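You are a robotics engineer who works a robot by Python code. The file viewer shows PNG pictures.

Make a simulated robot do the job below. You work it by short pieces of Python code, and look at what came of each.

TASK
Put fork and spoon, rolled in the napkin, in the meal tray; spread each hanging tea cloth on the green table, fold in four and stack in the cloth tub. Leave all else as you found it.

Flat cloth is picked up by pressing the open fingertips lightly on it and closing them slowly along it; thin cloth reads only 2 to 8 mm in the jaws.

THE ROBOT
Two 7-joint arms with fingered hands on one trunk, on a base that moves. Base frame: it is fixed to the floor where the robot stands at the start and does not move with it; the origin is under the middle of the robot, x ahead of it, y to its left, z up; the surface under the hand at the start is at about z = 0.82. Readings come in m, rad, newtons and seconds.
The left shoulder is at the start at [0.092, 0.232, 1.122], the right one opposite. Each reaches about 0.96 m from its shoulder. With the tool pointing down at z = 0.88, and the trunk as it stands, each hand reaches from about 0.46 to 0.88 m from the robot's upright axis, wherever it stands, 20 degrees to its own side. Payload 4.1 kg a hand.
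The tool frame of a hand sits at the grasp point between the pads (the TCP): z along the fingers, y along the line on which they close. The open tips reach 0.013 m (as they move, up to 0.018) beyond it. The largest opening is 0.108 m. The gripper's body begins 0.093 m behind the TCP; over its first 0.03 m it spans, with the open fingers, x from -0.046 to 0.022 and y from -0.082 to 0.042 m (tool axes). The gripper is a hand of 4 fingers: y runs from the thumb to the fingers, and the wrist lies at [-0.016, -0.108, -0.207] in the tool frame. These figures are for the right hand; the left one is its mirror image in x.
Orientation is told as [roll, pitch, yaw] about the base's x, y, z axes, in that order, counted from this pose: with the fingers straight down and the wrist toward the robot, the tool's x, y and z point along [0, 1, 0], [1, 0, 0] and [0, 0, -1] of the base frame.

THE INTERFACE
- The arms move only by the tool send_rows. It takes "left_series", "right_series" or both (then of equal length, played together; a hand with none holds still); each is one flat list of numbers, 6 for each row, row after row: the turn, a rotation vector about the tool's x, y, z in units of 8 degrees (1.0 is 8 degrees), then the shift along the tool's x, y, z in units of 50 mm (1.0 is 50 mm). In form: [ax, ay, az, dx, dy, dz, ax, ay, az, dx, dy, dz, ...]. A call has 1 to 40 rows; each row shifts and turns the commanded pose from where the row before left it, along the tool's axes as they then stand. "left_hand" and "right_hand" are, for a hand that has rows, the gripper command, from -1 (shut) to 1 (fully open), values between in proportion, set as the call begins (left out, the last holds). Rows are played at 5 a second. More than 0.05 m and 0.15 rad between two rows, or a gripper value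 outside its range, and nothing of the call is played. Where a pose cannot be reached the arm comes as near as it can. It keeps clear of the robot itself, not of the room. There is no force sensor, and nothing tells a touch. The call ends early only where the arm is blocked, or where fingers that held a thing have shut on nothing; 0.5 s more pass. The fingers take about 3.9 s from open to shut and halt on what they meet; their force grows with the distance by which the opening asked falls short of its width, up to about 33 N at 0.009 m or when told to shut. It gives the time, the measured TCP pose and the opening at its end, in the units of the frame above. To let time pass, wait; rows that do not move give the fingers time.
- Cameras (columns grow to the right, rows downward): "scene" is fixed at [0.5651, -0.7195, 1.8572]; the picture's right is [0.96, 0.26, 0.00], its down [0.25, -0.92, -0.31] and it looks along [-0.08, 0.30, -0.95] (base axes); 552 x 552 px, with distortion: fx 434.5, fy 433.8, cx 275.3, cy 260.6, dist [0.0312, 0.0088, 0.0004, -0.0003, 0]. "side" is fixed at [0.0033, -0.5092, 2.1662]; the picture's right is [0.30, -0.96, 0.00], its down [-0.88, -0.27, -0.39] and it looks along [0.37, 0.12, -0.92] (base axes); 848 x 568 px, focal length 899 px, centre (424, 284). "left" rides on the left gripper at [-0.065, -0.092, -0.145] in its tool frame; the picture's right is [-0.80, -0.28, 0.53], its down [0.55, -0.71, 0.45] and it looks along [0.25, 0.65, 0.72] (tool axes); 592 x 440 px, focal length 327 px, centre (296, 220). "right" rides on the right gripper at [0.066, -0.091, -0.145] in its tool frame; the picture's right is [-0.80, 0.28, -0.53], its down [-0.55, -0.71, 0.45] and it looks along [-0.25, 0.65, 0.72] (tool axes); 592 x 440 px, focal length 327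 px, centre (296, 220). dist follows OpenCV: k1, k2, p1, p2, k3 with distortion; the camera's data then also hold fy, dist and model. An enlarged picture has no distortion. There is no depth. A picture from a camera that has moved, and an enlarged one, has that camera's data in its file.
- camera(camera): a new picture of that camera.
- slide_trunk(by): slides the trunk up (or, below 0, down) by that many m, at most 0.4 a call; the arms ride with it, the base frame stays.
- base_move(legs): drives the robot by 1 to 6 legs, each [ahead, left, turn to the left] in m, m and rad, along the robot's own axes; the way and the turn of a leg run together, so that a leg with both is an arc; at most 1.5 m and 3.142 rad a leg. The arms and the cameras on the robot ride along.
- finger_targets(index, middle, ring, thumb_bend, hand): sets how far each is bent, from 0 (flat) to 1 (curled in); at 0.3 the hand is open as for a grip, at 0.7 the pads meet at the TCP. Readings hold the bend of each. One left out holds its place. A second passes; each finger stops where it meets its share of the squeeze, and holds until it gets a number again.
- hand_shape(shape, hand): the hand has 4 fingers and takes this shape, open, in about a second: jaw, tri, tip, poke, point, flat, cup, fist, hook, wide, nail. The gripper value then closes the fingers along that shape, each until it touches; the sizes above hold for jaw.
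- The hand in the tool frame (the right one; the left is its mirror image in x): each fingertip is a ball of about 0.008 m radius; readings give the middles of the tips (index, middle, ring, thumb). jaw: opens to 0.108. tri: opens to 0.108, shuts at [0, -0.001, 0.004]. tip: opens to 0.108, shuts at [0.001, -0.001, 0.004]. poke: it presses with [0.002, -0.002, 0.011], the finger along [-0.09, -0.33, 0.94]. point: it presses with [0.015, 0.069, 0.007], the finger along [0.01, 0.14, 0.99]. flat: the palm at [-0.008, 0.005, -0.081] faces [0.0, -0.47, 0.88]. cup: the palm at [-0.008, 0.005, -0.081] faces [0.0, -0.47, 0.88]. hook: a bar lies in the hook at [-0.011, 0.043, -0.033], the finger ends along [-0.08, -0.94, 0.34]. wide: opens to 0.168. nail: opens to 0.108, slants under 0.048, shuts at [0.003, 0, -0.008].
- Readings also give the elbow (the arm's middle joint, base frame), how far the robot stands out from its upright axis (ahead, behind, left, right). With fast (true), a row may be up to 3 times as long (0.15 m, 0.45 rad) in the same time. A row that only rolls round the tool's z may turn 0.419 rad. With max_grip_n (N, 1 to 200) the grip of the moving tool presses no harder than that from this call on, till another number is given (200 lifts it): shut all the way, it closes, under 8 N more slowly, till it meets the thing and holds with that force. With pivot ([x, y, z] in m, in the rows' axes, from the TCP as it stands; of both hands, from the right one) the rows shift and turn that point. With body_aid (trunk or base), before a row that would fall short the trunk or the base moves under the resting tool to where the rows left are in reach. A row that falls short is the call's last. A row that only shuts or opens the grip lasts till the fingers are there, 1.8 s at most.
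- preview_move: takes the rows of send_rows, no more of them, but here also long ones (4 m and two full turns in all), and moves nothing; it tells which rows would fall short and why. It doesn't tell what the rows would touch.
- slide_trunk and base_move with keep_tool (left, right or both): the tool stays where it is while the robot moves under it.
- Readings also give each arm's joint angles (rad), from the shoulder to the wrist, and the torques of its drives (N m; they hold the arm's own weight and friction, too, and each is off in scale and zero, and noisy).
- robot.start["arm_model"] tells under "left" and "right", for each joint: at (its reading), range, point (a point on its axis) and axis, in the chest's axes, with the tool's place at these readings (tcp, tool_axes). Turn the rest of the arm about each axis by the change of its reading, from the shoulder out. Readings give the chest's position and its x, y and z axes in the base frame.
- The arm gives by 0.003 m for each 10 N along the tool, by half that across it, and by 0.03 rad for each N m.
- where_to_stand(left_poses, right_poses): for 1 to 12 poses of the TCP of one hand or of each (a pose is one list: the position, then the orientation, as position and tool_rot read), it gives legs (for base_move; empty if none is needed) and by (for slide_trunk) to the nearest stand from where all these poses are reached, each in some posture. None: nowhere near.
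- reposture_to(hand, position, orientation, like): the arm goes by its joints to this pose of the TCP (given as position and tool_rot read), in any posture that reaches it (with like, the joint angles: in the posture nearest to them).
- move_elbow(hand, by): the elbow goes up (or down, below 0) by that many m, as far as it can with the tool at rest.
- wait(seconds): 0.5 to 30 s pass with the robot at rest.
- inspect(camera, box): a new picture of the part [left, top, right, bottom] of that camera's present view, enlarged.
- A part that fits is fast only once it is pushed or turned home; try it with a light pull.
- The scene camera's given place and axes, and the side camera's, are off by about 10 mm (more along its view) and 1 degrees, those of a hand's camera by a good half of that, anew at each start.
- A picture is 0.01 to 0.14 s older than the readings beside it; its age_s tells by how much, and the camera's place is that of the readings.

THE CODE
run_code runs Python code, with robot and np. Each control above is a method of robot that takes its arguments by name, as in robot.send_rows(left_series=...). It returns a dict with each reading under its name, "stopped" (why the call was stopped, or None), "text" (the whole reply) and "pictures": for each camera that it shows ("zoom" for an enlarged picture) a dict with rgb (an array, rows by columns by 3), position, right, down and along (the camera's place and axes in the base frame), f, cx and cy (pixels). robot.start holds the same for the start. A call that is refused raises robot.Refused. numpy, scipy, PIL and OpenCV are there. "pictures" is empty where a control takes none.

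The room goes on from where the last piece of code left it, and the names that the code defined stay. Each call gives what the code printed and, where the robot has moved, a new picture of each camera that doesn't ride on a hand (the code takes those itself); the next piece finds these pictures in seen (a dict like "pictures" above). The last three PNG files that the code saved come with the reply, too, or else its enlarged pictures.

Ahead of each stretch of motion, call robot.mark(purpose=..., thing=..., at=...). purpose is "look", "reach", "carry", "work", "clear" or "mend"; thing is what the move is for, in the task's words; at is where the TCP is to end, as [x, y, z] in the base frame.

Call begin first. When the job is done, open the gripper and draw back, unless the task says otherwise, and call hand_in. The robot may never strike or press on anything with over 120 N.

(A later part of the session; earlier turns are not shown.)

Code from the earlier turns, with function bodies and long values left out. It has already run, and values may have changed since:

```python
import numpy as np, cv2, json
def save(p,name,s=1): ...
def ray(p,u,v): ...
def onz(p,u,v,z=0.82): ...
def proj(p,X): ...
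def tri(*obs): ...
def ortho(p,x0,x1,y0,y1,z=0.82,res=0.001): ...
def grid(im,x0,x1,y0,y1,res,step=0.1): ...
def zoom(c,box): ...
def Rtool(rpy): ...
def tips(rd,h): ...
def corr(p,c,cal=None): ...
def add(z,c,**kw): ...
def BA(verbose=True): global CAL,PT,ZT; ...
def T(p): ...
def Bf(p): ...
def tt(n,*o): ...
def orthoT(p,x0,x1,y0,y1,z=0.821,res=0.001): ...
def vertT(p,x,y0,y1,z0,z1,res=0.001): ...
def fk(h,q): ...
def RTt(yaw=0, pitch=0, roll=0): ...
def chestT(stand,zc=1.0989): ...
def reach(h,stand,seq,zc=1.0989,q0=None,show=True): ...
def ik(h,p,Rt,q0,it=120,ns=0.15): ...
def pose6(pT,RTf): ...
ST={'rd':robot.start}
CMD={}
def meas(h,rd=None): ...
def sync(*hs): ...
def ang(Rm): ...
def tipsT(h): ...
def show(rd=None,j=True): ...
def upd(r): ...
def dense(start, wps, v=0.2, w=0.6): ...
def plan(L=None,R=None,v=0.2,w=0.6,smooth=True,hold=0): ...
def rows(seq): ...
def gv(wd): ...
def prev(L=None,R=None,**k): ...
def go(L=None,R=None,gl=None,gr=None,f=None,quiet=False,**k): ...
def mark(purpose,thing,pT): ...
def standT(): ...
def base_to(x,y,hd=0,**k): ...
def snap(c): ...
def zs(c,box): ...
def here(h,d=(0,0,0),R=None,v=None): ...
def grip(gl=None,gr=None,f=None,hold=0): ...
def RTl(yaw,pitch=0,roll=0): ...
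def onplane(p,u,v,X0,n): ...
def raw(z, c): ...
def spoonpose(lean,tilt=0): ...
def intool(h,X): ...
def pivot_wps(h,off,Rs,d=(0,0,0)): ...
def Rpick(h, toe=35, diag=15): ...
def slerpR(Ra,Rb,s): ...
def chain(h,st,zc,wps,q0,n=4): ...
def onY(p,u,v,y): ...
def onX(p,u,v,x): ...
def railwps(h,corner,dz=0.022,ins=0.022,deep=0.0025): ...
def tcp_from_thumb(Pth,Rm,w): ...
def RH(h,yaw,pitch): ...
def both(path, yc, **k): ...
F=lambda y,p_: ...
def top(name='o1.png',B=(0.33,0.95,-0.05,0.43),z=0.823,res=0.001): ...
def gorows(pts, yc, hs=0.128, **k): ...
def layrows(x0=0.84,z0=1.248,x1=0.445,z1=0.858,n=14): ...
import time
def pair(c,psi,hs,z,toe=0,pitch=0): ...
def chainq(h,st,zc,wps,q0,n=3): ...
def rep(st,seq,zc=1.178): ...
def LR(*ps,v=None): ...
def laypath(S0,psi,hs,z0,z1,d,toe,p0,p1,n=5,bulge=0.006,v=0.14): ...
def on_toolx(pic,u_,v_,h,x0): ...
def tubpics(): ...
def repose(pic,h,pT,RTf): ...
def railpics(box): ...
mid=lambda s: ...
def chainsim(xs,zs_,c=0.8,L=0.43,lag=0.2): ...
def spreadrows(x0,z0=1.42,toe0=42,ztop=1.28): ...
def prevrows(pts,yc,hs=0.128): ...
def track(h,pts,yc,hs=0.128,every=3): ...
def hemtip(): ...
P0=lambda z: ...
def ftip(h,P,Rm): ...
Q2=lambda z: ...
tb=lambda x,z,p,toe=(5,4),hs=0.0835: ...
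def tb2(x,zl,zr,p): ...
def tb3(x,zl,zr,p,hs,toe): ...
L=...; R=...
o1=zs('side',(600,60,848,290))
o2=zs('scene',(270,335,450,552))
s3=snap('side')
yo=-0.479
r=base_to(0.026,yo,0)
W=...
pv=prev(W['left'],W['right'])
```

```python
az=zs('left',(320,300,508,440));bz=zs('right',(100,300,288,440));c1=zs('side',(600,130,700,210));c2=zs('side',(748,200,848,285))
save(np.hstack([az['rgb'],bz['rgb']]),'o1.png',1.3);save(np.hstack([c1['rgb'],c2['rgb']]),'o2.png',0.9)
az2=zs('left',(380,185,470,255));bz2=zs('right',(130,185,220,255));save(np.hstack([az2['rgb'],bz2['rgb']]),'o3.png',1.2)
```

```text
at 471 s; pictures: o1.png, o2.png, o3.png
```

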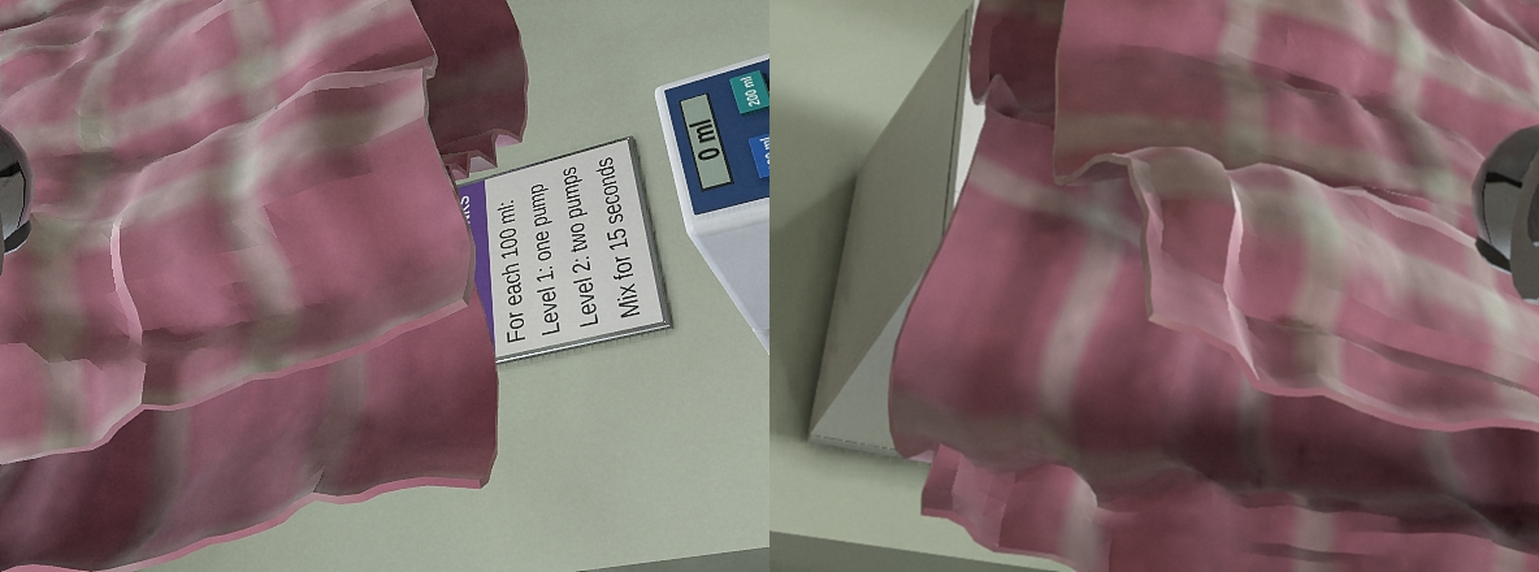

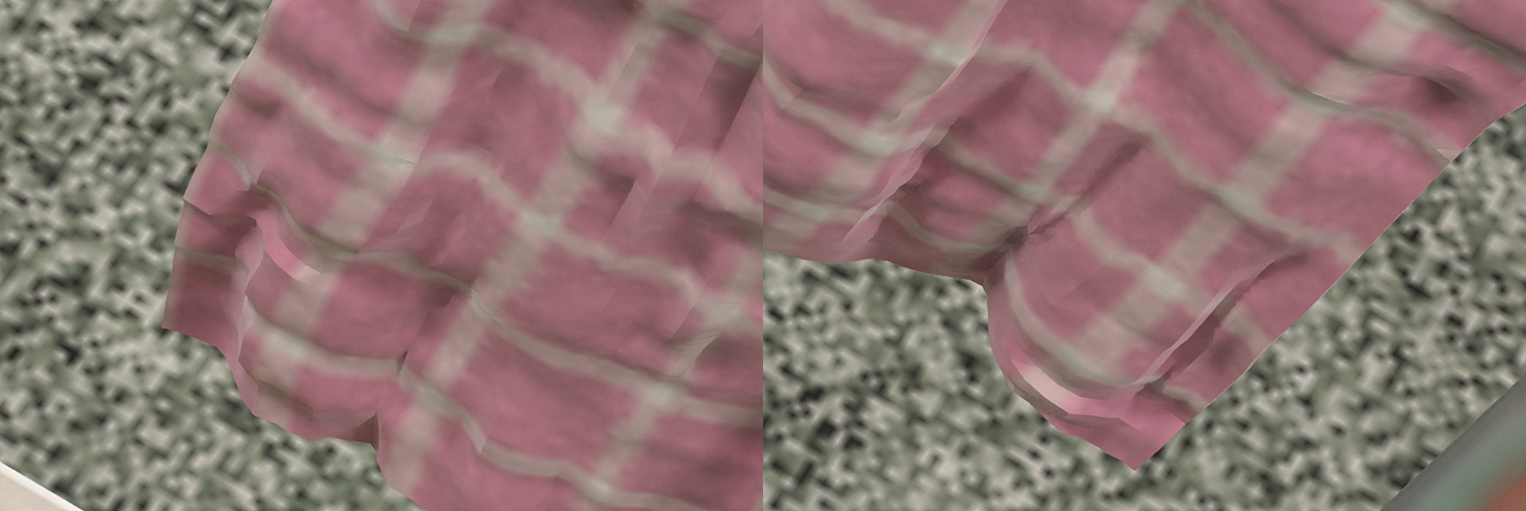

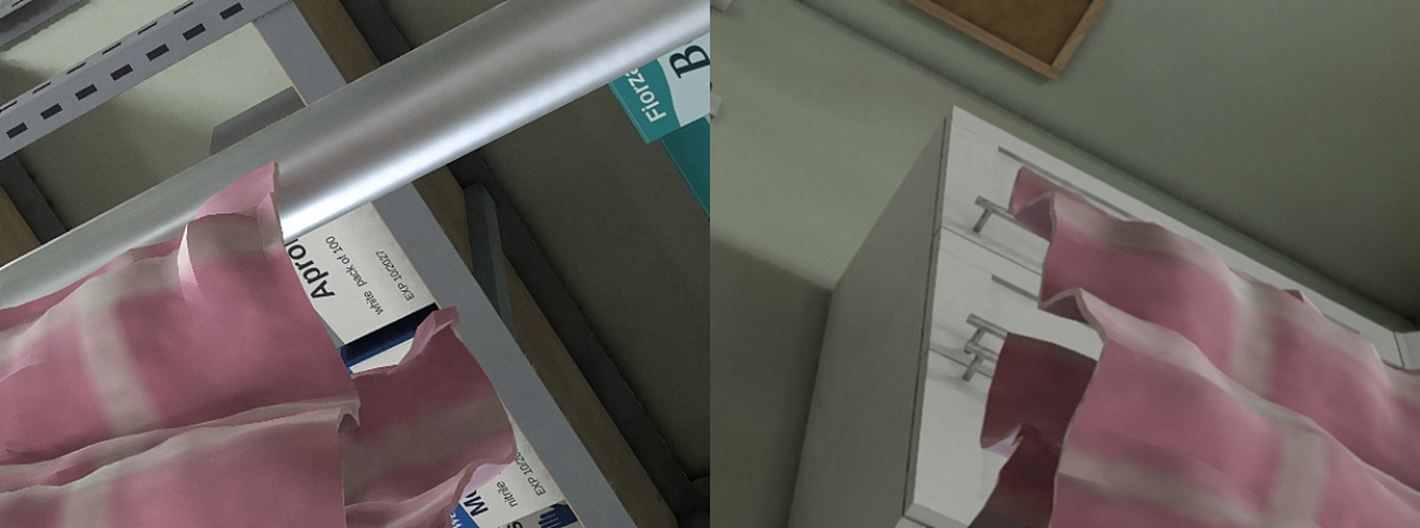

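```python
cL=tt('front L',(az,467/1.3,305/1.3),(c1,163/0.9,327/0.9))
tt('L edge 1st',(az,280/1.3,372/1.3),(c1,176/0.9,252/0.9))
tt('L v-stripe x 1st',(az,240/1.3,165/1.3),(c1,282/0.9,345/0.9))
tt('back L',(az,487/1.3,487/1.3),(bz2,(1005-710)/1.2,335/1.2))
cR=tt('front R',(bz,(1151-770)/1.3,320/1.3),(c2,(1137-763)/0.9,469/0.9),(az2,275/1.2,163/1.2))
tt('R edge 1st',(bz,(1320-770)/1.3,395/1.3),(c2,(1200-763)/0.9,410/0.9))
tt('back R',(bz,(923-770)/1.3,514/1.3),(az2,455/1.2,310/1.2))
tt('R v-stripe x 1st',(bz,(1310-770)/1.3,245/1.3),(c2,(1100-763)/0.9,378/0.9))
for uv in ((540,82),(540,150)): print('post', T(onY(az2,uv[0]/1.2,uv[1]/1.2,-0.675)) if False else onY(az2,uv[0]/1.2,uv[1]/1.2,-0.675))
s3=snap('side');print('post side', [T(onz(s3,826,298,z)) for z in (0.95,1.0,1.03)])
def track2(h,wps,q0=None,n=5,st=None):
    c,Rc_=chestT(st if st is not None else standT(),1.181);q=np.array(q0 if q0 is not None else ST['rd'][h+'_joint angles'],float);pw=CMD[h]
    for w in wps:
        m6=9;em=0
        for s in np.linspace(0,1,n+1)[1:]:
            q,e=ik(h,Rc_.T@(np.array(pw[0])*(1-s)+np.array(w[0])*s-c),Rc_.T@slerpR(pw[1],w[1],s),q,ns=0.0);m6=min(m6,abs(q[5]));em=max(em,e)
        pw=w;print(h,np.round(w[0],3),'e%.3f min|q6| %.2f'%(em,m6),q.round(2),'elb',(fk(h,q)[2]@Rc_.T+c)[3].round(2))
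    return q
path=[(0.82,0.116,1.06,mid(0.08)),(0.76,0.12,1.10,mid(0.35)),(0.71,0.123,1.16,mid(0.7)),(0.68,0.125,1.24,mid(1)),(0.655,0.127,1.32,F(46,52)),(0.62,0.128,1.42,F(42,52))]
Lw,Rw=both(path,-0.479)
q=track2('left',[((0.855,-0.345,1.06),Rpick('left',40)),((0.86,-0.366,1.06),Rpick('left',40))]+Lw)
```

```text
front L [ 0.8637 -0.3457  1.0229] [0.0003, 0.0003]
L edge 1st [ 0.8642 -0.3419  1.0523] [0.0003, 0.0003]
L v-stripe x 1st [ 0.8535 -0.3743  1.0569] [0.0011, 0.0011]
back L [ 0.8916 -0.3427  1.0366] [0.001, 0.001]
front R [ 0.8556 -0.6138  1.0373] [0.0001, 0.0005, 0.0006]
R edge 1st [ 0.8593 -0.6154  1.0672] [0.0002, 0.0002]
back R [ 0.8934 -0.6151  1.0258] [0.0001, 0.0001]
R v-stripe x 1st [ 0.8538 -0.5931  1.066 ] [0.0005, 0.0005]
post [ 0.8842 -0.675   1.0016]
post [ 0.8961 -0.675   1.008 ]
post side [array([ 0.9163, -0.6896,  0.95  ]), array([ 0.8856, -0.6811,  1.    ]), array([ 0.8672, -0.676 ,  1.03  ])]
left [ 0.855 -0.345  1.06 ] e0.000 min|q6| 1.13 [ 1.36  0.72 -1.6   0.66 -2.5  -1.27  2.81] elb [ 0.47 -0.09  1.16]
left [ 0.86  -0.366  1.06 ] e0.000 min|q6| 1.25 [ 1.36  0.69 -1.59  0.64 -2.5  -1.25  2.81] elb [ 0.47 -0.1   1.16]
left [ 0.82  -0.363  1.06 ] e0.000 min|q6| 1.10 [ 1.36  0.85 -1.61  0.97 -2.4  -1.1   2.77] elb [ 0.45 -0.05  1.18]
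left [ 0.76  -0.359  1.1  ] e0.000 min|q6| 0.83 [ 1.41  1.08 -1.63  1.41 -2.17 -0.83  2.92] elb [0.4  0.02 1.23]
left [ 0.71  -0.356  1.16 ] e0.021 min|q6| 0.68 [ 1.71  1.25 -1.94  1.76 -1.61 -0.68  2.96] elb [0.36 0.04 1.32]
left [ 0.68  -0.354  1.24 ] e0.027 min|q6| 0.17 [ 0.99  1.17 -0.66  1.8  -1.25  0.27  2.78] elb [0.34 0.07 1.15]
left [ 0.655 -0.352  1.32 ] e0.000 min|q6| 0.10 [ 1.6   1.44 -1.3   1.87 -1.07  0.1   2.96] elb [0.3  0.08 1.31]
left [ 0.62  -0.351  1.42 ] e0.000 min|q6| 0.06 [ 2.3   1.5  -1.92  1.89 -0.81  0.07  2.96] elb [0.24 0.06 1.42]
at 471 s; pictures: none, as the robot has not moved
```

```python
pre=[((0.855,-0.345,1.048),Rpick('left',40)),((0.86,-0.366,1.046),Rpick('left',40))]
preR=[((0.852,-0.61,1.06),Rpick('right',40)),((0.858,-0.592,1.059),Rpick('right',40))]
for toe_,p_ in ((40,35),(32,30),(30,40)):
    m2=lambda s:(lambda h:slerpR(Rpick(h,40),RH(h,toe_,p_),s))
    path=[(0.82,0.116,1.06,m2(0.08)),(0.76,0.12,1.10,m2(0.35)),(0.71,0.123,1.16,m2(0.7)),(0.68,0.125,1.24,m2(1)),(0.655,0.127,1.32,F(toe_+2,p_+4)),(0.62,0.128,1.42,F(36,46))]
    Lw,Rw=both(path,-0.479);print('target',toe_,p_)
    track2('left',pre+Lw)
    if toe_==32: track2('right',preR+Rw)
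    pv=robot.preview_move(**{h+'_series':rows([s[i] for i in np.unique(np.linspace(0,len(s)-1,min(len(s),41)).round().astype(int))]) for h,s in plan(pre+Lw,preR+Rw,v=0.14,w=0.55).items()});print(pv['text'][:200])
```

```text
target 40 35
left [ 0.855 -0.345  1.048] e0.000 min|q6| 1.13 [ 1.34  0.7  -1.59  0.63 -2.5  -1.29  2.81] elb [ 0.47 -0.09  1.15]
left [ 0.86  -0.366  1.046] e0.000 min|q6| 1.27 [ 1.34  0.66 -1.59  0.6  -2.5  -1.27  2.8 ] elb [ 0.47 -0.11  1.15]
left [ 0.82  -0.363  1.06 ] e0.000 min|q6| 1.05 [ 1.36  0.87 -1.61  1.02 -2.39 -1.05  2.75] elb [ 0.45 -0.04  1.18]
left [ 0.76  -0.359  1.1  ] e0.000 min|q6| 0.63 [ 1.42  1.13 -1.61  1.53 -2.07 -0.63  2.82] elb [0.39 0.03 1.24]
left [ 0.71  -0.356  1.16 ] e0.000 min|q6| 0.17 [ 1.5   1.3  -1.53  1.82 -1.35 -0.17  2.67] elb [0.35 0.06 1.28]
left [ 0.68  -0.354  1.24 ] e0.000 min|q6| 0.02 [ 2.17  1.32 -2.14  1.89 -0.6  -0.02  2.67] elb [0.3  0.03 1.41]
left [ 0.655 -0.352  1.32 ] e0.000 min|q6| 0.00 [ 2.26  1.4  -2.08  1.88 -0.57  0.09  2.68] elb [0.27 0.04 1.42]
left [ 0.62  -0.351  1.42 ] e0.000 min|q6| 0.02 [ 2.73  1.38 -2.43  1.91 -0.56  0.02  2.87] elb [0.2  0.02 1.48]
every row is in reach
left fingertips at the last pose, as now bent (base frame): [[0.484, -0.553, 1.44], [0.5, -0.542, 1.44], [0.471, -0.472, 1.456], [0.467, -0.509, 1.394]]
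right fingertips at the l
target 32 30
left [ 0.855 -0.345  1.048] e0.000 min|q6| 1.13 [ 1.34  0.7  -1.59  0.63 -2.5  -1.29  2.81] elb [ 0.47 -0.09  1.15]
left [ 0.86  -0.366  1.046] e0.000 min|q6| 1.27 [ 1.34  0.66 -1.59  0.6  -2.5  -1.27  2.8 ] elb [ 0.47 -0.11  1.15]
left [ 0.82  -0.363  1.06 ] e0.000 min|q6| 1.03 [ 1.36  0.87 -1.61  1.03 -2.38 -1.03  2.74] elb [ 0.44 -0.04  1.18]
left [ 0.76  -0.359  1.1  ] e0.000 min|q6| 0.56 [ 1.38  1.13 -1.55  1.57 -1.98 -0.56  2.71] elb [0.39 0.03 1.23]
left [ 0.71  -0.356  1.16 ] e0.000 min|q6| 0.27 [ 1.61  1.29 -1.74  1.95 -0.69 -0.36  2.07] elb [0.35 0.05 1.3 ]
left [ 0.68  -0.354  1.24 ] e0.000 min|q6| 0.25 [ 2.35  1.25 -2.34  2.07  0.24 -0.25  2.  ] elb [ 0.29 -0.    1.45]
left [ 0.655 -0.352  1.32 ] e0.000 min|q6| 0.15 [ 2.57  1.29 -2.43  2.07  0.33 -0.15  1.97] elb [0.24 0.   1.48]
left [ 0.62  -0.351  1.42 ] e0.000 min|q6| 0.16 [ 2.66  1.42 -2.34  2.09  0.3  -0.16  1.98] elb [0.21 0.03 1.47]
right [ 0.852 -0.61   1.06 ] e0.000 min|q6| 1.21 [ 0.91  0.4  -0.21  0.63 -0.76  1.33 -0.06] elb [ 0.43 -0.8   1.  ]
right [ 0.858 -0.592  1.059] e0.000 min|q6| 1.32 [ 0.94  0.37 -0.22  0.6  -0.77  1.32 -0.08] elb [ 0.44 -0.79  1.01]
right [ 0.82  -0.595  1.06 ] e0.000 min|q6| 1.09 [ 0.75  0.41 -0.19  0.99 -0.83  1.09  0.19] elb [ 0.39 -0.82  0.95]
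right [ 0.76  -0.599  1.1  ] e0.000 min|q6| 0.52 [ 0.6   0.62 -0.32  1.55 -1.02  0.52  1.03] elb [ 0.34 -0.9   0.95]
right [ 0.71  -0.602  1.16 ] e0.000 min|q6| 0.04 [ 1.48  1.33 -1.59  1.95 -0.68 -0.3   2.  ] elb [ 0.34 -1.01  1.28]
right [ 0.68  -0.604  1.24 ] e0.000 min|q6| 0.24 [ 2.33  1.3  -2.32  2.08  0.29 -0.24  1.91] elb [ 0.28 -0.95  1.44]
right [ 0.655 -0.606  1.32 ] e0.000 min|q6| 0.14 [ 2.57  1.34 -2.44  2.08  0.4  -0.14  1.87] elb [ 0.24 -0.95  1.47]
right [ 0.62  -0.607  1.42 ] e0.000 min|q6| 0.14 [ 2.66  1.47 -2.36  2.09  0.38 -0.14  1.88] elb [ 0.2  -0.98  1.46]
every row is in reach
left fingertips at the last pose, as now bent (base frame): [[0.484, -0.554, 1.44], [0.5, -0.543, 1.441], [0.471, -0.473, 1.456], [0.467, -0.509, 1.394]]
right fingertips at the 
target 30 40
left [ 0.855 -0.345  1.048] e0.000 min|q6| 1.13 [ 1.34  0.7  -1.59  0.63 -2.5  -1.29  2.81] elb [ 0.47 -0.09  1.15]
left [ 0.86  -0.366  1.046] e0.000 min|q6| 1.27 [ 1.34  0.66 -1.59  0.6  -2.5  -1.27  2.8 ] elb [ 0.47 -0.11  1.15]
left [ 0.82  -0.363  1.06 ] e0.000 min|q6| 1.05 [ 1.35  0.86 -1.6   1.02 -2.38 -1.05  2.73] elb [ 0.45 -0.04  1.18]
left [ 0.76  -0.359  1.1  ] e0.000 min|q6| 0.64 [ 1.34  1.12 -1.53  1.54 -1.98 -0.64  2.69] elb [0.39 0.03 1.21]
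left [ 0.71  -0.356  1.16 ] e0.000 min|q6| 0.38 [ 1.4   1.28 -1.53  1.94 -0.85 -0.43  2.1 ] elb [0.35 0.06 1.25]
left [ 0.68  -0.354  1.24 ] e0.000 min|q6| 0.46 [ 1.98  1.36 -1.93  2.16  0.12 -0.49  1.92] elb [0.31 0.04 1.38]
left [ 0.655 -0.352  1.32 ] e0.000 min|q6| 0.42 [ 2.16  1.43 -1.95  2.18  0.26 -0.42  1.85] elb [0.27 0.05 1.4 ]
left [ 0.62  -0.351  1.42 ] e0.000 min|q6| 0.27 [ 2.52  1.46 -2.13  2.15  0.61 -0.27  1.65] elb [0.22 0.04 1.45]
every row is in reach
left fingertips at the last pose, as now bent (base frame): [[0.485, -0.553, 1.441], [0.5, -0.542, 1.441], [0.471, -0.472, 1.456], [0.467, -0.509, 1.394]]
right fingertips at the
at 471 s; pictures: scene, side
```

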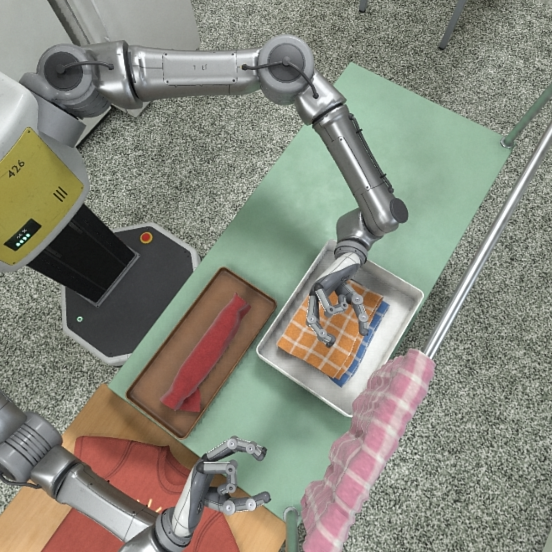

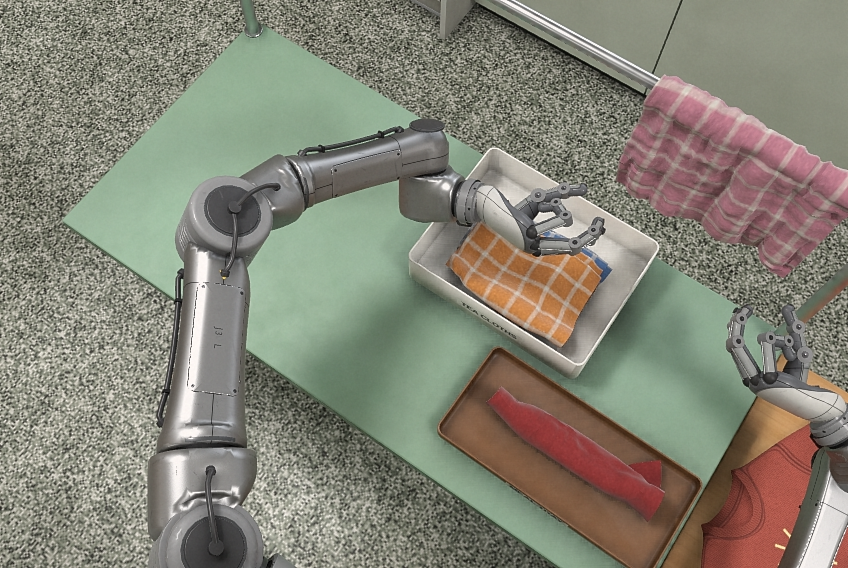

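```python
RL,RRr=Rpick('left',40),Rpick('right',40)
L=[((0.826,-0.342,1.05),RL,0.1),((0.858,-0.3455,1.047),RL,0.05)]
R=[((0.822,-0.611,1.061),RRr,0.1),((0.8515,-0.6085,1.061),RRr,0.04)]
pv=prev(L,R)
if 'every row is in reach' in pv['text']: go(L,R)
print(T(ST['rd']['left_elbow']),T(ST['rd']['right_elbow']));print(tipsT('left'),tipsT('right'))
az,bz,c1=railpics((570,130,848,350))
```

```text
7 rows: every row is in reach
left fingertips at the last pose, as now bent (base frame): [[0.679, -0.619, 1.045], [0.68, -0.615, 1.064], [0.681, -0.537, 1.061], [0.735, -0.583, 1.044]]
right fingertips at the last pose, as now bent (base frame): [[0.609, -0.812, 1.059], [0.607, -0.817, 1.078], [0.562, -0.88, 1.076], [0.632, -0.874, 1.058]]
t 473.2 stopped None
left [ 0.8588 -0.3441  1.0464] [  0.5 130.2  75. ] w 0.0499 dev [ 0.8  1.4 -0.6] q [ 1.36  0.73 -1.66  0.67 -2.44 -1.3   2.77]
right [ 0.8526 -0.6066  1.0604] [  0.5 129.6 -74.8] w 0.0487 dev [ 1.1  1.9 -0.6] q [ 0.89  0.4  -0.22  0.71 -0.77  1.29 -0.03]
[ 0.468 -0.092  1.162] [ 0.4264 -0.8066  0.992 ]
[[ 0.8407 -0.3739  1.0449]
 [ 0.8407 -0.3683  1.0638]
 [ 0.8174 -0.2954  1.0614]
 [ 0.8821 -0.321   1.0441]] [[ 0.8352 -0.578   1.0579]
 [ 0.8349 -0.5835  1.0777]
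 [ 0.8119 -0.6575  1.0751]
 [ 0.8764 -0.6294  1.0567]]
at 473 s; pictures: scene, side, o1.png, o2.png
```

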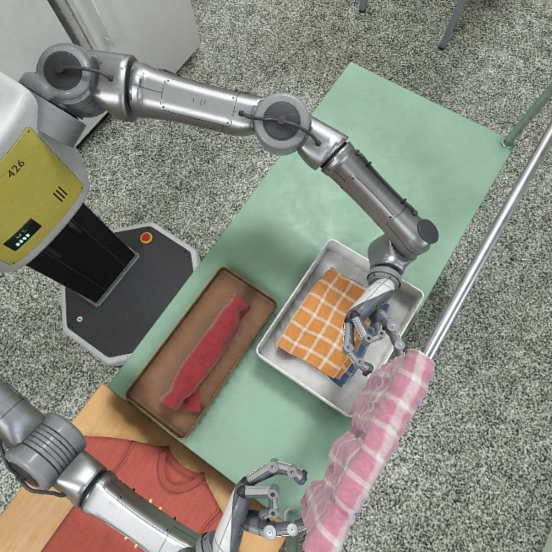

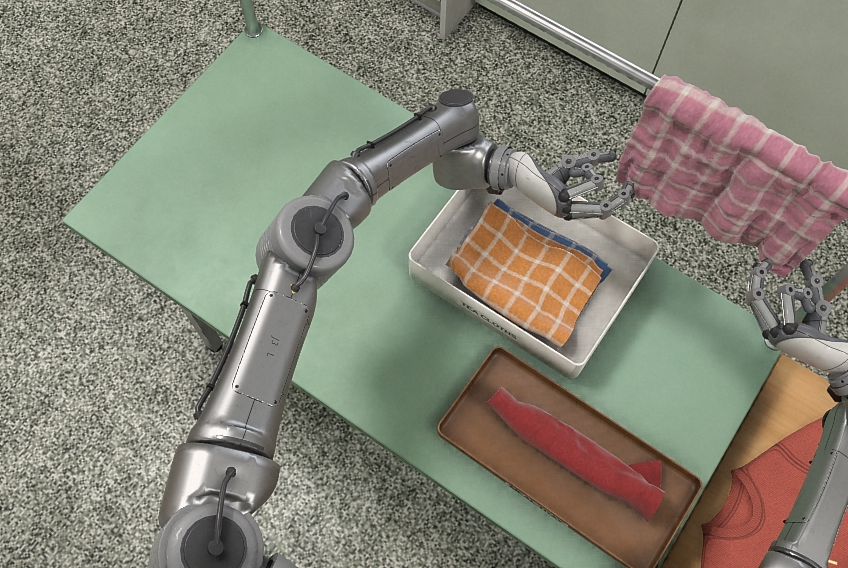

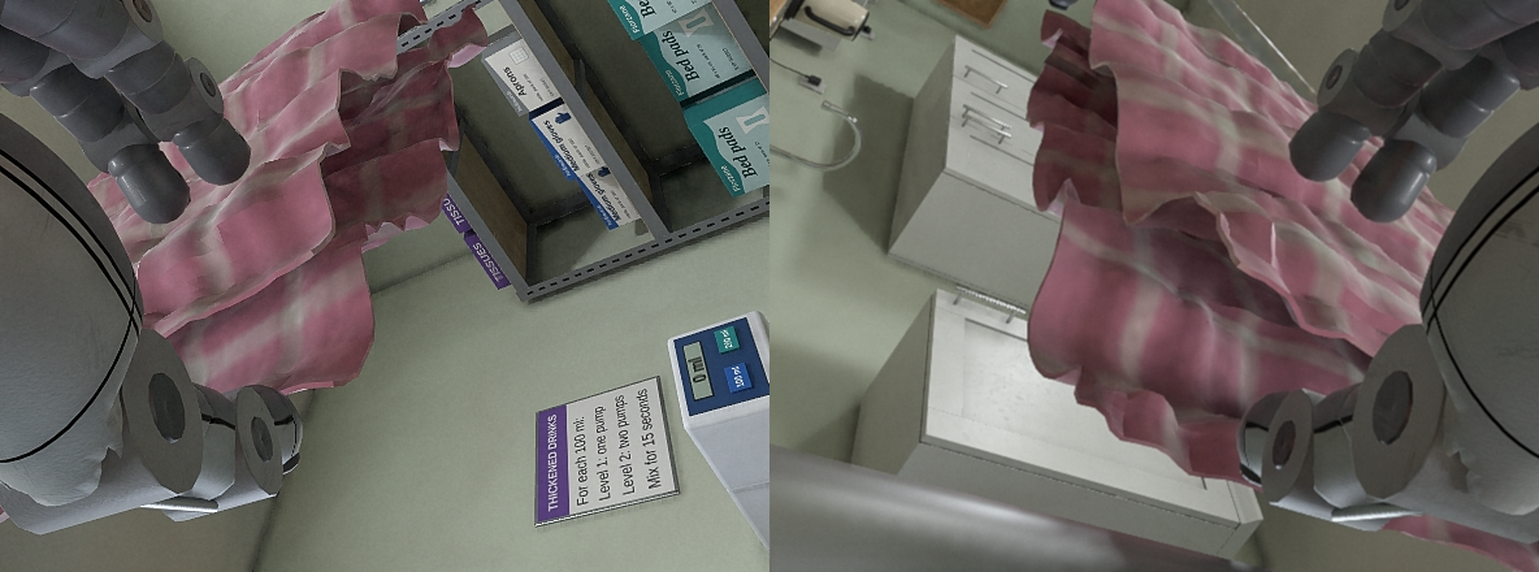

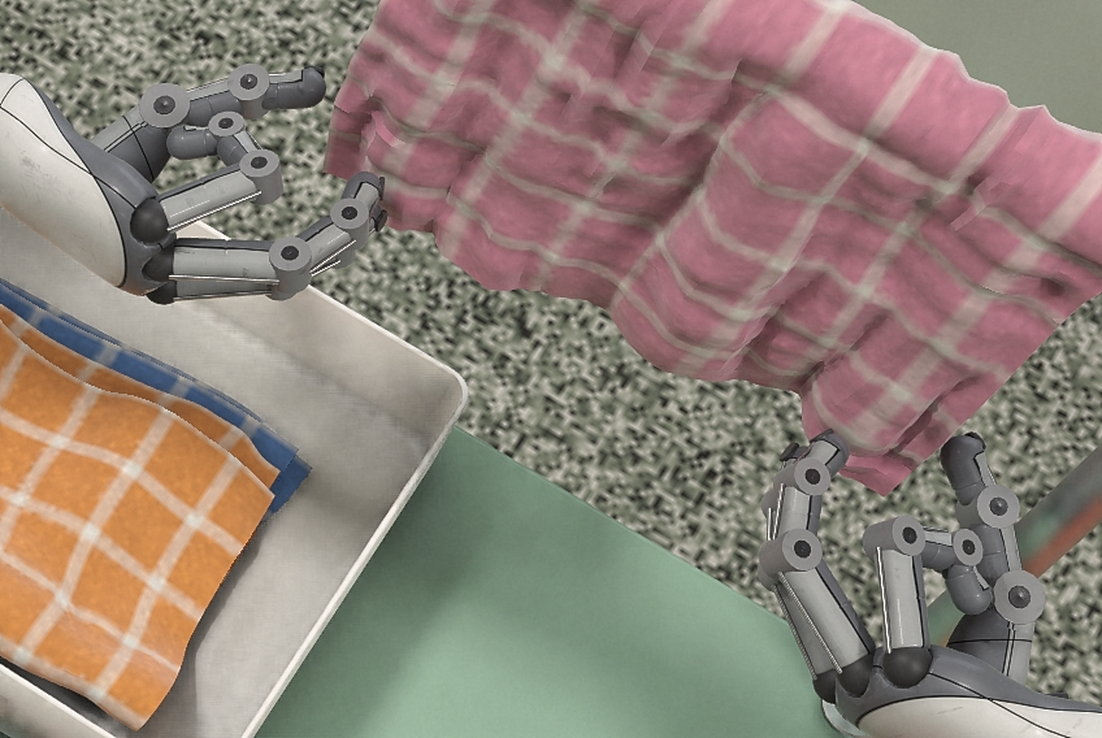

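```python
ok=go([((0.8625,-0.368,1.045),RL)],[((0.8575,-0.591,1.059),RRr)],gl=0,gr=0,f=20,v=0.012,hold=3)
print(ST['rd']['left_fingertips'],ST['rd']['right_fingertips'])
az,bz,c1=railpics((570,130,848,350))
```

```text
t 477.0 stopped None
left [ 0.8622 -0.3663  1.0443] [  0.8 130.5  74.9] w 0.0 dev [-0.3  1.7 -0.7] q [ 1.36  0.7  -1.66  0.66 -2.43 -1.27  2.76]
right [ 0.8574 -0.5897  1.0592] [  0.5 129.6 -74.8] w 0.0 dev [-0.1  1.3  0.2] q [ 0.9   0.38 -0.22  0.69 -0.77  1.27 -0.04]
[[-0.0089, 0.001, 0.0039], [0.0085, 0.0008, 0.0062], [0.0264, -0.0054, -0.0694], [-0.0009, -0.011, 0.0037]] [[0.009, 0.0033, 0.005], [-0.0079, 0.0033, 0.0041], [-0.0268, -0.0055, -0.0712], [0.0015, -0.0074, 0.0036]]
at 478 s; pictures: scene, side, o1.png, o2.png
```

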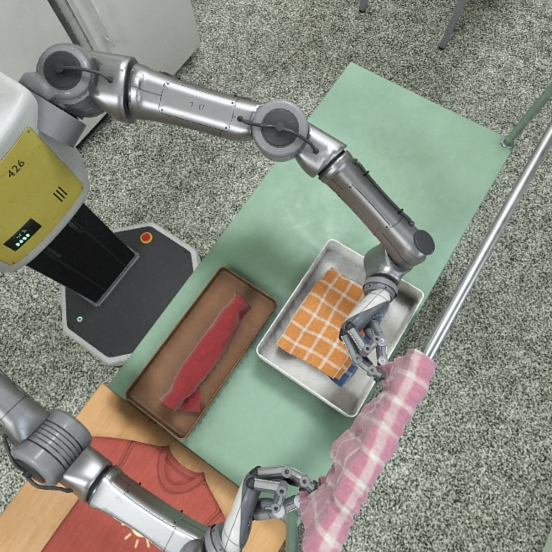

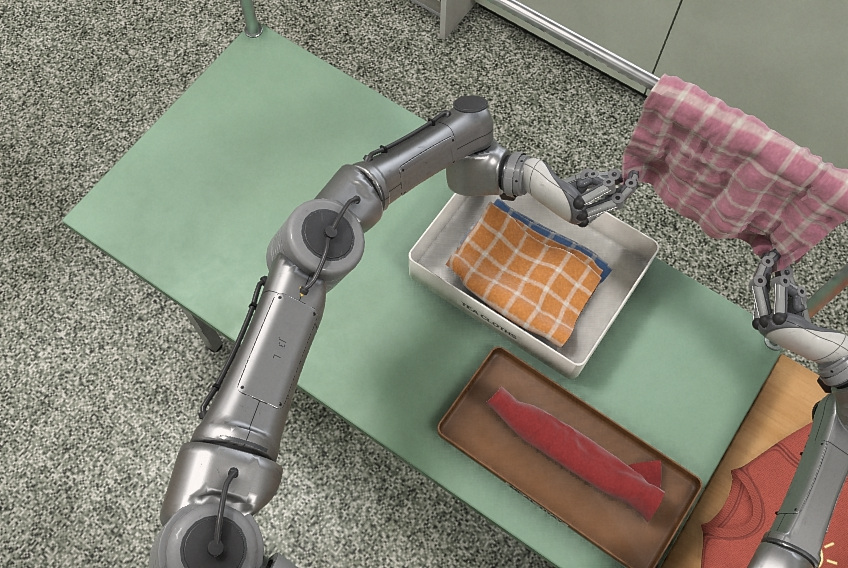

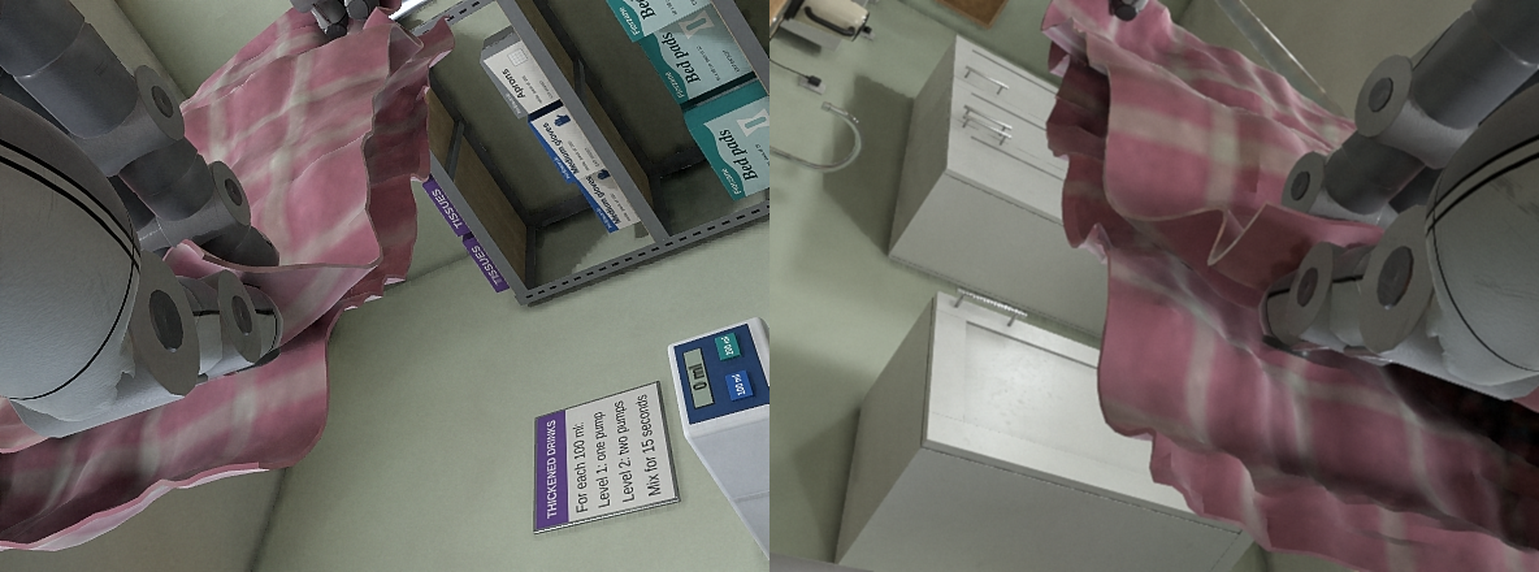

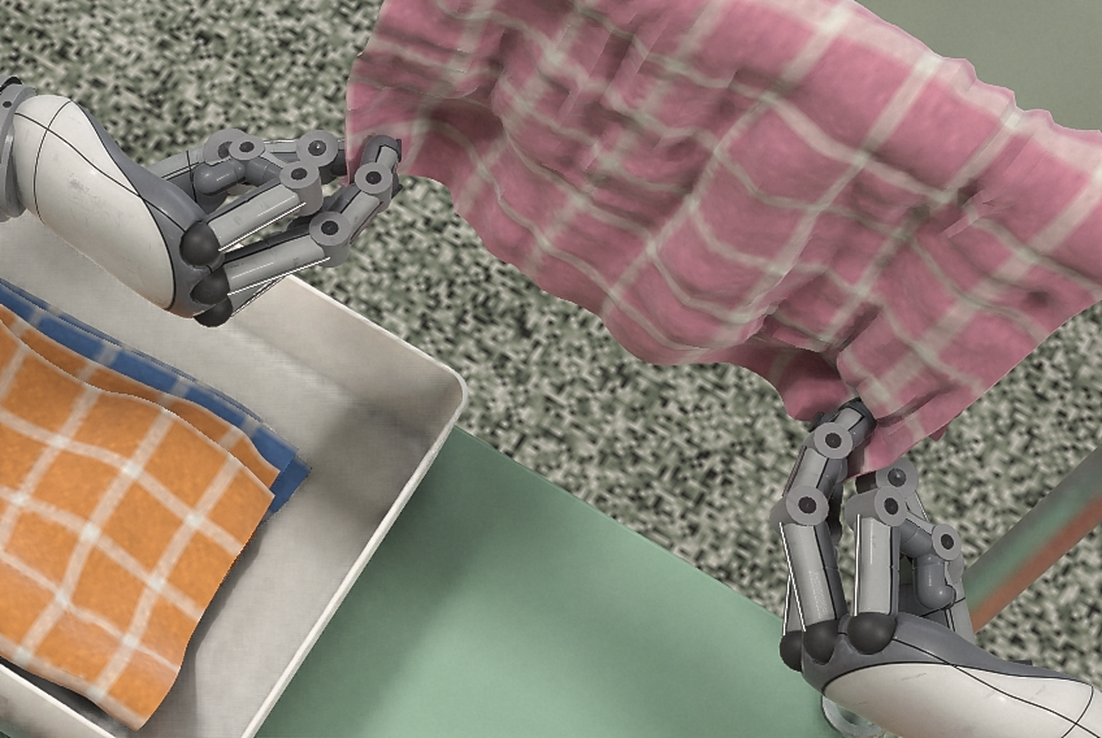

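```python
m2=lambda s:(lambda h:slerpR(Rpick(h,40),RH(h,31,40) if h=='left' else RH(h,46,52),s))
F2=lambda a_,b_:(lambda h:RH(h,*(a_ if h=='left' else b_)))
path=[(0.82,0.115,1.062,m2(0.08)),(0.76,0.119,1.10,m2(0.35)),(0.71,0.122,1.16,m2(0.7)),(0.68,0.124,1.24,m2(1)),(0.655,0.125,1.32,F2((35,46),(43,52))),(0.62,0.125,1.42,F2((40,52),(40,52)))]
Lw,Rw=both(path,-0.478)
track2('left',Lw);track2('right',Rw)
mark('carry','pink tea cloth',(0.85,0.06,1.28))
pv=prev(Lw,Rw)
if 'every row is in reach' in pv['text']: ok=go(Lw,Rw,v=0.14,w=0.5)
print(T(ST['rd']['left_elbow']),T(ST['rd']['right_elbow']))
a=snap('left');b=snap('right');save(np.hstack([a['rgb'],b['rgb']]),'o1.png',1.3)
```

```text
left [ 0.82  -0.363  1.062] e0.000 min|q6| 1.07 [ 1.38  0.86 -1.67  1.01 -2.32 -1.07  2.72] elb [ 0.45 -0.05  1.19]
left [ 0.76  -0.359  1.1  ] e0.000 min|q6| 0.68 [ 1.39  1.11 -1.61  1.53 -1.95 -0.68  2.68] elb [0.39 0.03 1.22]
left [ 0.71  -0.356  1.16 ] e0.000 min|q6| 0.40 [ 1.46  1.29 -1.59  1.93 -0.92 -0.42  2.2 ] elb [0.35 0.06 1.26]
left [ 0.68  -0.354  1.24 ] e0.000 min|q6| 0.44 [ 2.04  1.35 -2.01  2.14  0.05 -0.44  2.01] elb [0.31 0.04 1.39]
left [ 0.655 -0.353  1.32 ] e0.000 min|q6| 0.34 [ 2.13  1.44 -1.96  2.14  0.07 -0.34  2.  ] elb [0.27 0.06 1.4 ]
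left [ 0.62  -0.353  1.42 ] e0.000 min|q6| 0.19 [ 2.3   1.51 -1.96  2.1   0.18 -0.19  1.96] elb [0.24 0.06 1.41]
right [ 0.82  -0.593  1.062] e0.000 min|q6| 1.14 [ 0.77  0.41 -0.2   0.95 -0.8   1.14  0.16] elb [ 0.4  -0.81  0.96]
right [ 0.76  -0.597  1.1  ] e0.000 min|q6| 0.75 [ 0.61  0.53 -0.24  1.42 -0.87  0.75  0.81] elb [ 0.34 -0.87  0.93]
right [ 0.71 -0.6   1.16] e0.000 min|q6| 0.26 [ 0.69  0.93 -0.5   1.75 -0.94  0.26  1.73] elb [ 0.33 -0.98  1.03]
right [ 0.68  -0.602  1.24 ] e0.000 min|q6| 0.01 [ 1.24  1.37 -1.12  1.89 -0.74  0.01  2.43] elb [ 0.31 -1.03  1.24]
right [ 0.655 -0.603  1.32 ] e0.000 min|q6| 0.01 [ 1.73  1.5  -1.53  1.96 -0.64 -0.05  2.55] elb [ 0.28 -1.02  1.34]
right [ 0.62  -0.603  1.42 ] e0.000 min|q6| 0.01 [ 2.4   1.53 -2.08  1.96 -0.48 -0.01  2.63] elb [ 0.22 -1.    1.42]
20 rows: every row is in reach
left fingertips at the last pose, as now bent (base frame): [[0.468, -0.536, 1.417], [0.486, -0.525, 1.417], [0.469, -0.465, 1.46], [0.474, -0.527, 1.41]]
right fingertips at the last pose, as now bent (base frame): [[0.401, -0.755, 1.42], [0.406, -0.772, 1.42], [0.354, -0.812, 1.461], [0.397, -0.765, 1.412]]
t 484.9 stopped None
left [ 0.6178 -0.3516  1.4194] [-39.7  52.2   0.2] w 0.0 dev [-2.2  1.4 -0.6] q [ 2.33  1.54 -1.98  2.13  0.22 -0.2   1.92]
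right [ 0.6196 -0.5997  1.421 ] [40.1 51.9  0.1] w 0.0 dev [-0.4  3.3  1. ] q [ 2.46  1.51 -2.14  2.   -0.33 -0.06  2.5 ]
[0.228  0.0622 1.411 ] [ 0.2211 -1.0035  1.43  ]
at 485 s; pictures: scene, side, o1.png
```

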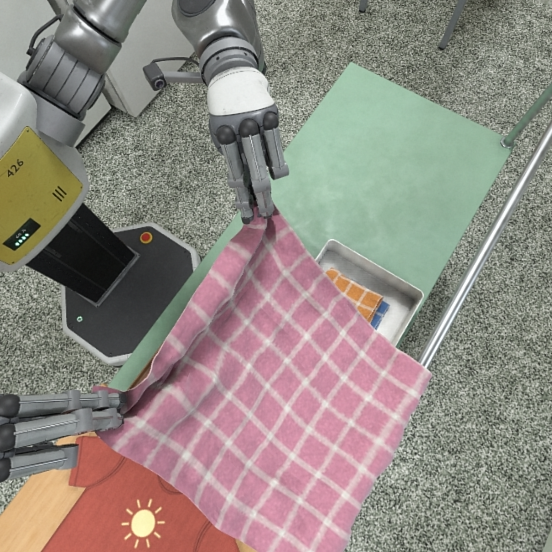

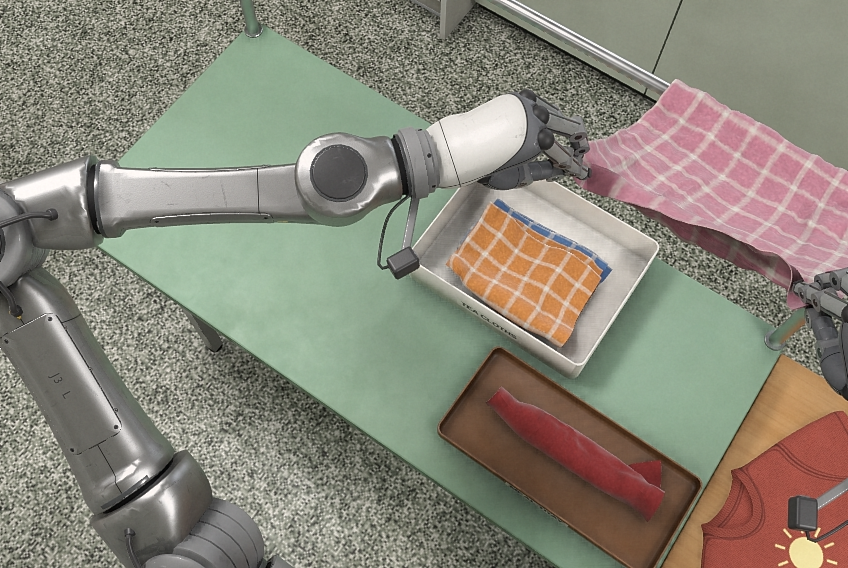

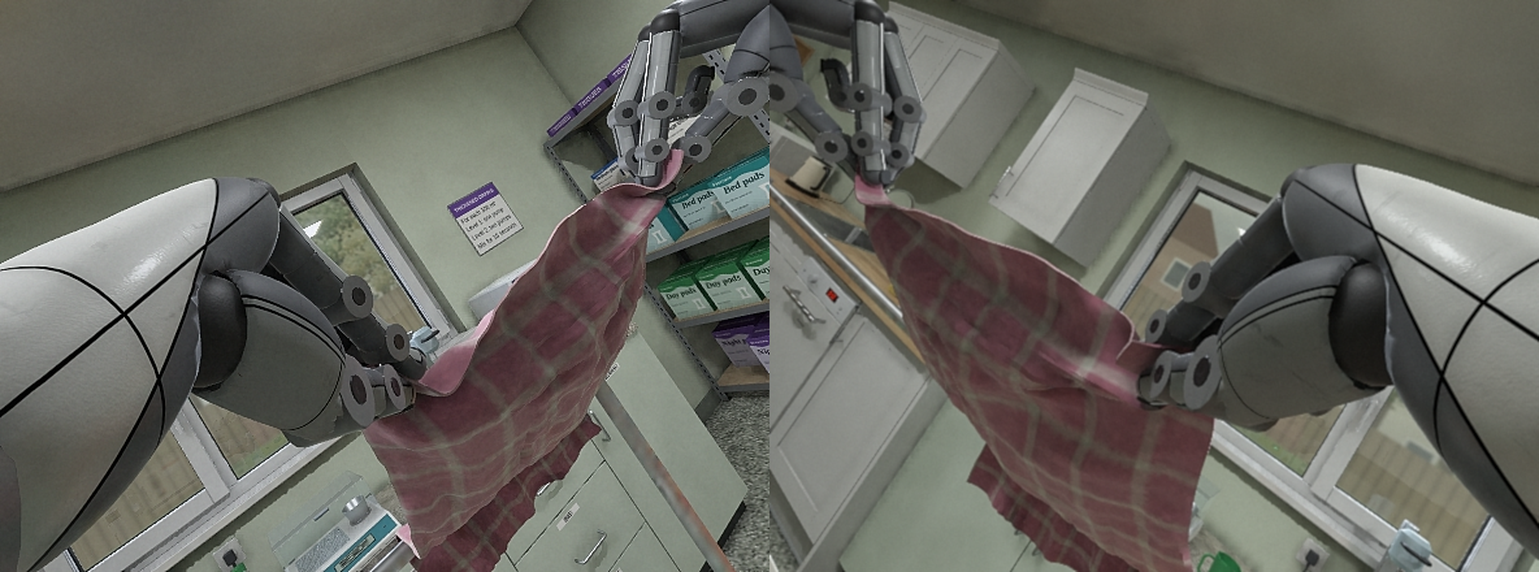

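```python
s=standT();dx,dy=-0.10-s[0],0.19-s[1]
r=upd(robot.base_move(legs=[[-0.11,0.08,0.0],[float(dx+0.11),float(dy-0.08),0.0]]));sync();print(standT(),r['stopped']);show()
sa=zs('scene',(280,0,440,160));sb=zs('side',(10,0,400,262));save(np.hstack([sa['rgb'],sb['rgb'][:552]]),'o1.png')
a=snap('left');b=snap('right');save(np.hstack([a['rgb'],b['rgb']]),'o2.png',1.3)
```

```text
[-0.0971  0.1797 -0.6222] None
t 489.9 stopped None
left [0.4982 0.2993 1.4193] [-40.2  52.1   0.2] w 0.0 dev [0. 0. 0.] q [ 2.33  1.54 -1.98  2.13  0.21 -0.2   1.92]
right [0.4972 0.0508 1.4209] [39.7 51.9  0.1] w 0.0 dev [0. 0. 0.] q [ 2.46  1.51 -2.14  2.   -0.33 -0.06  2.5 ]
at 492 s; pictures: scene, side, o1.png, o2.png
```

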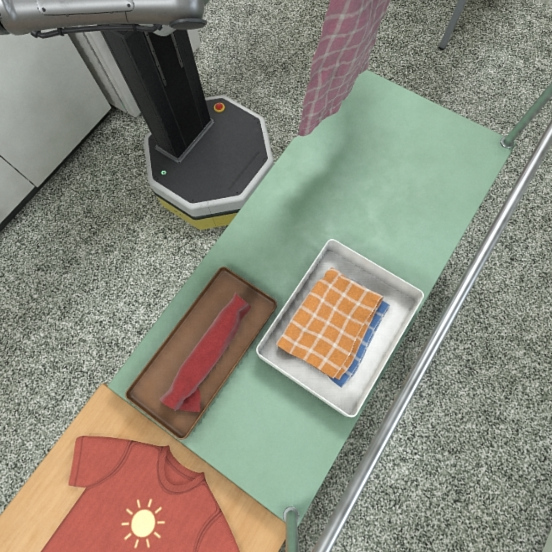

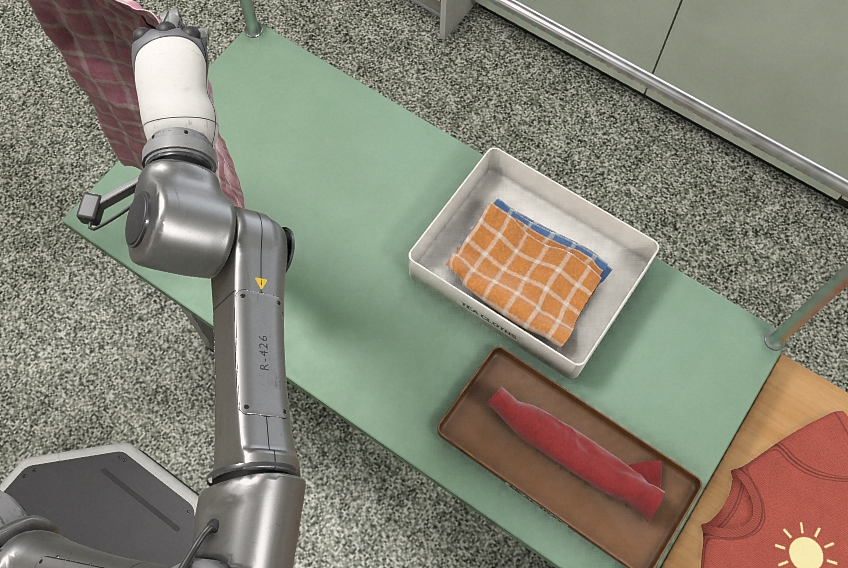

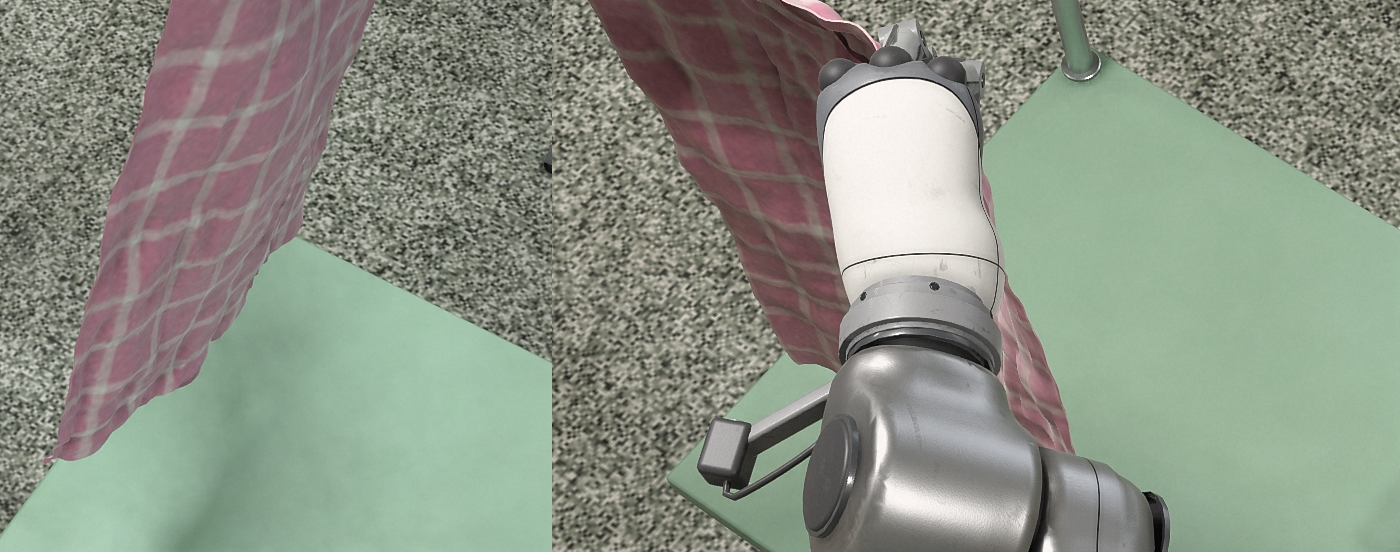

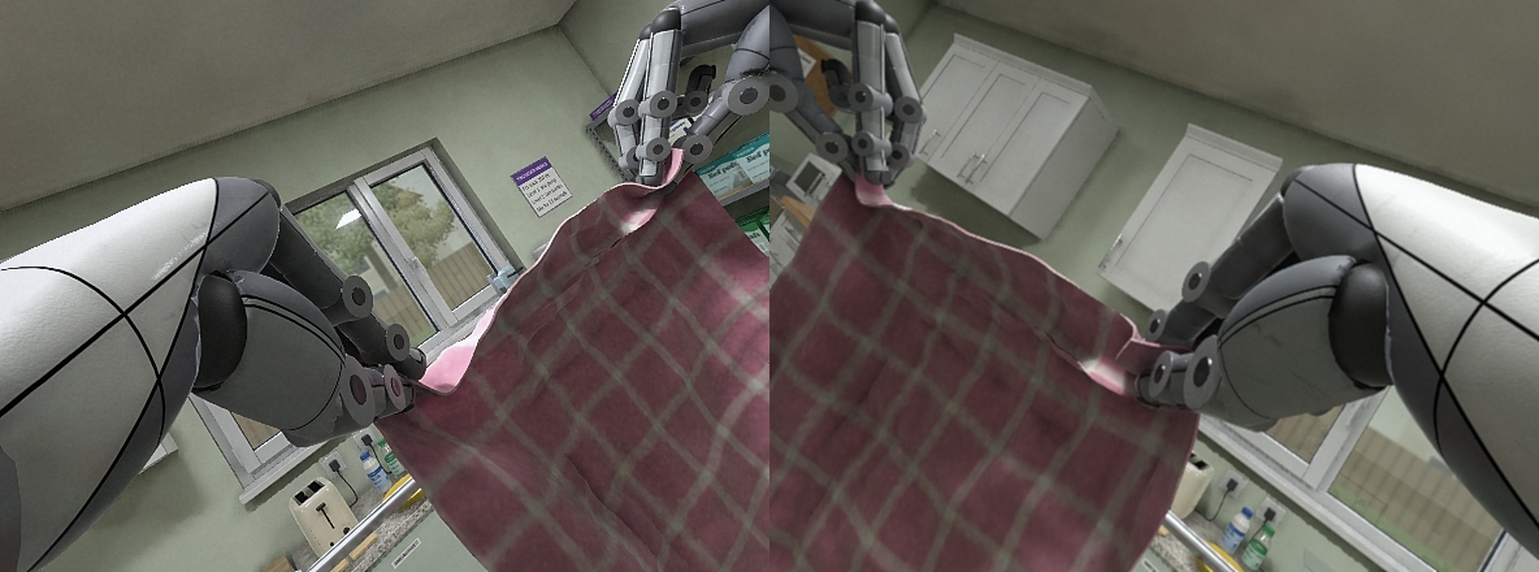

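```python
time.sleep(2.5)
sa=zs('scene',(280,0,440,160));sb=zs('side',(10,0,400,262));save(np.hstack([sa['rgb'],sb['rgb'][:552]]),'o1.png')
ta=zs('scene',(268,260,398,390));tb_=zs('side',(430,190,630,355));save(np.hstack([ta['rgb'],tb_['rgb'][:552]]),'o2.png')
```

```text
at 492 s; pictures: o1.png, o2.png
```

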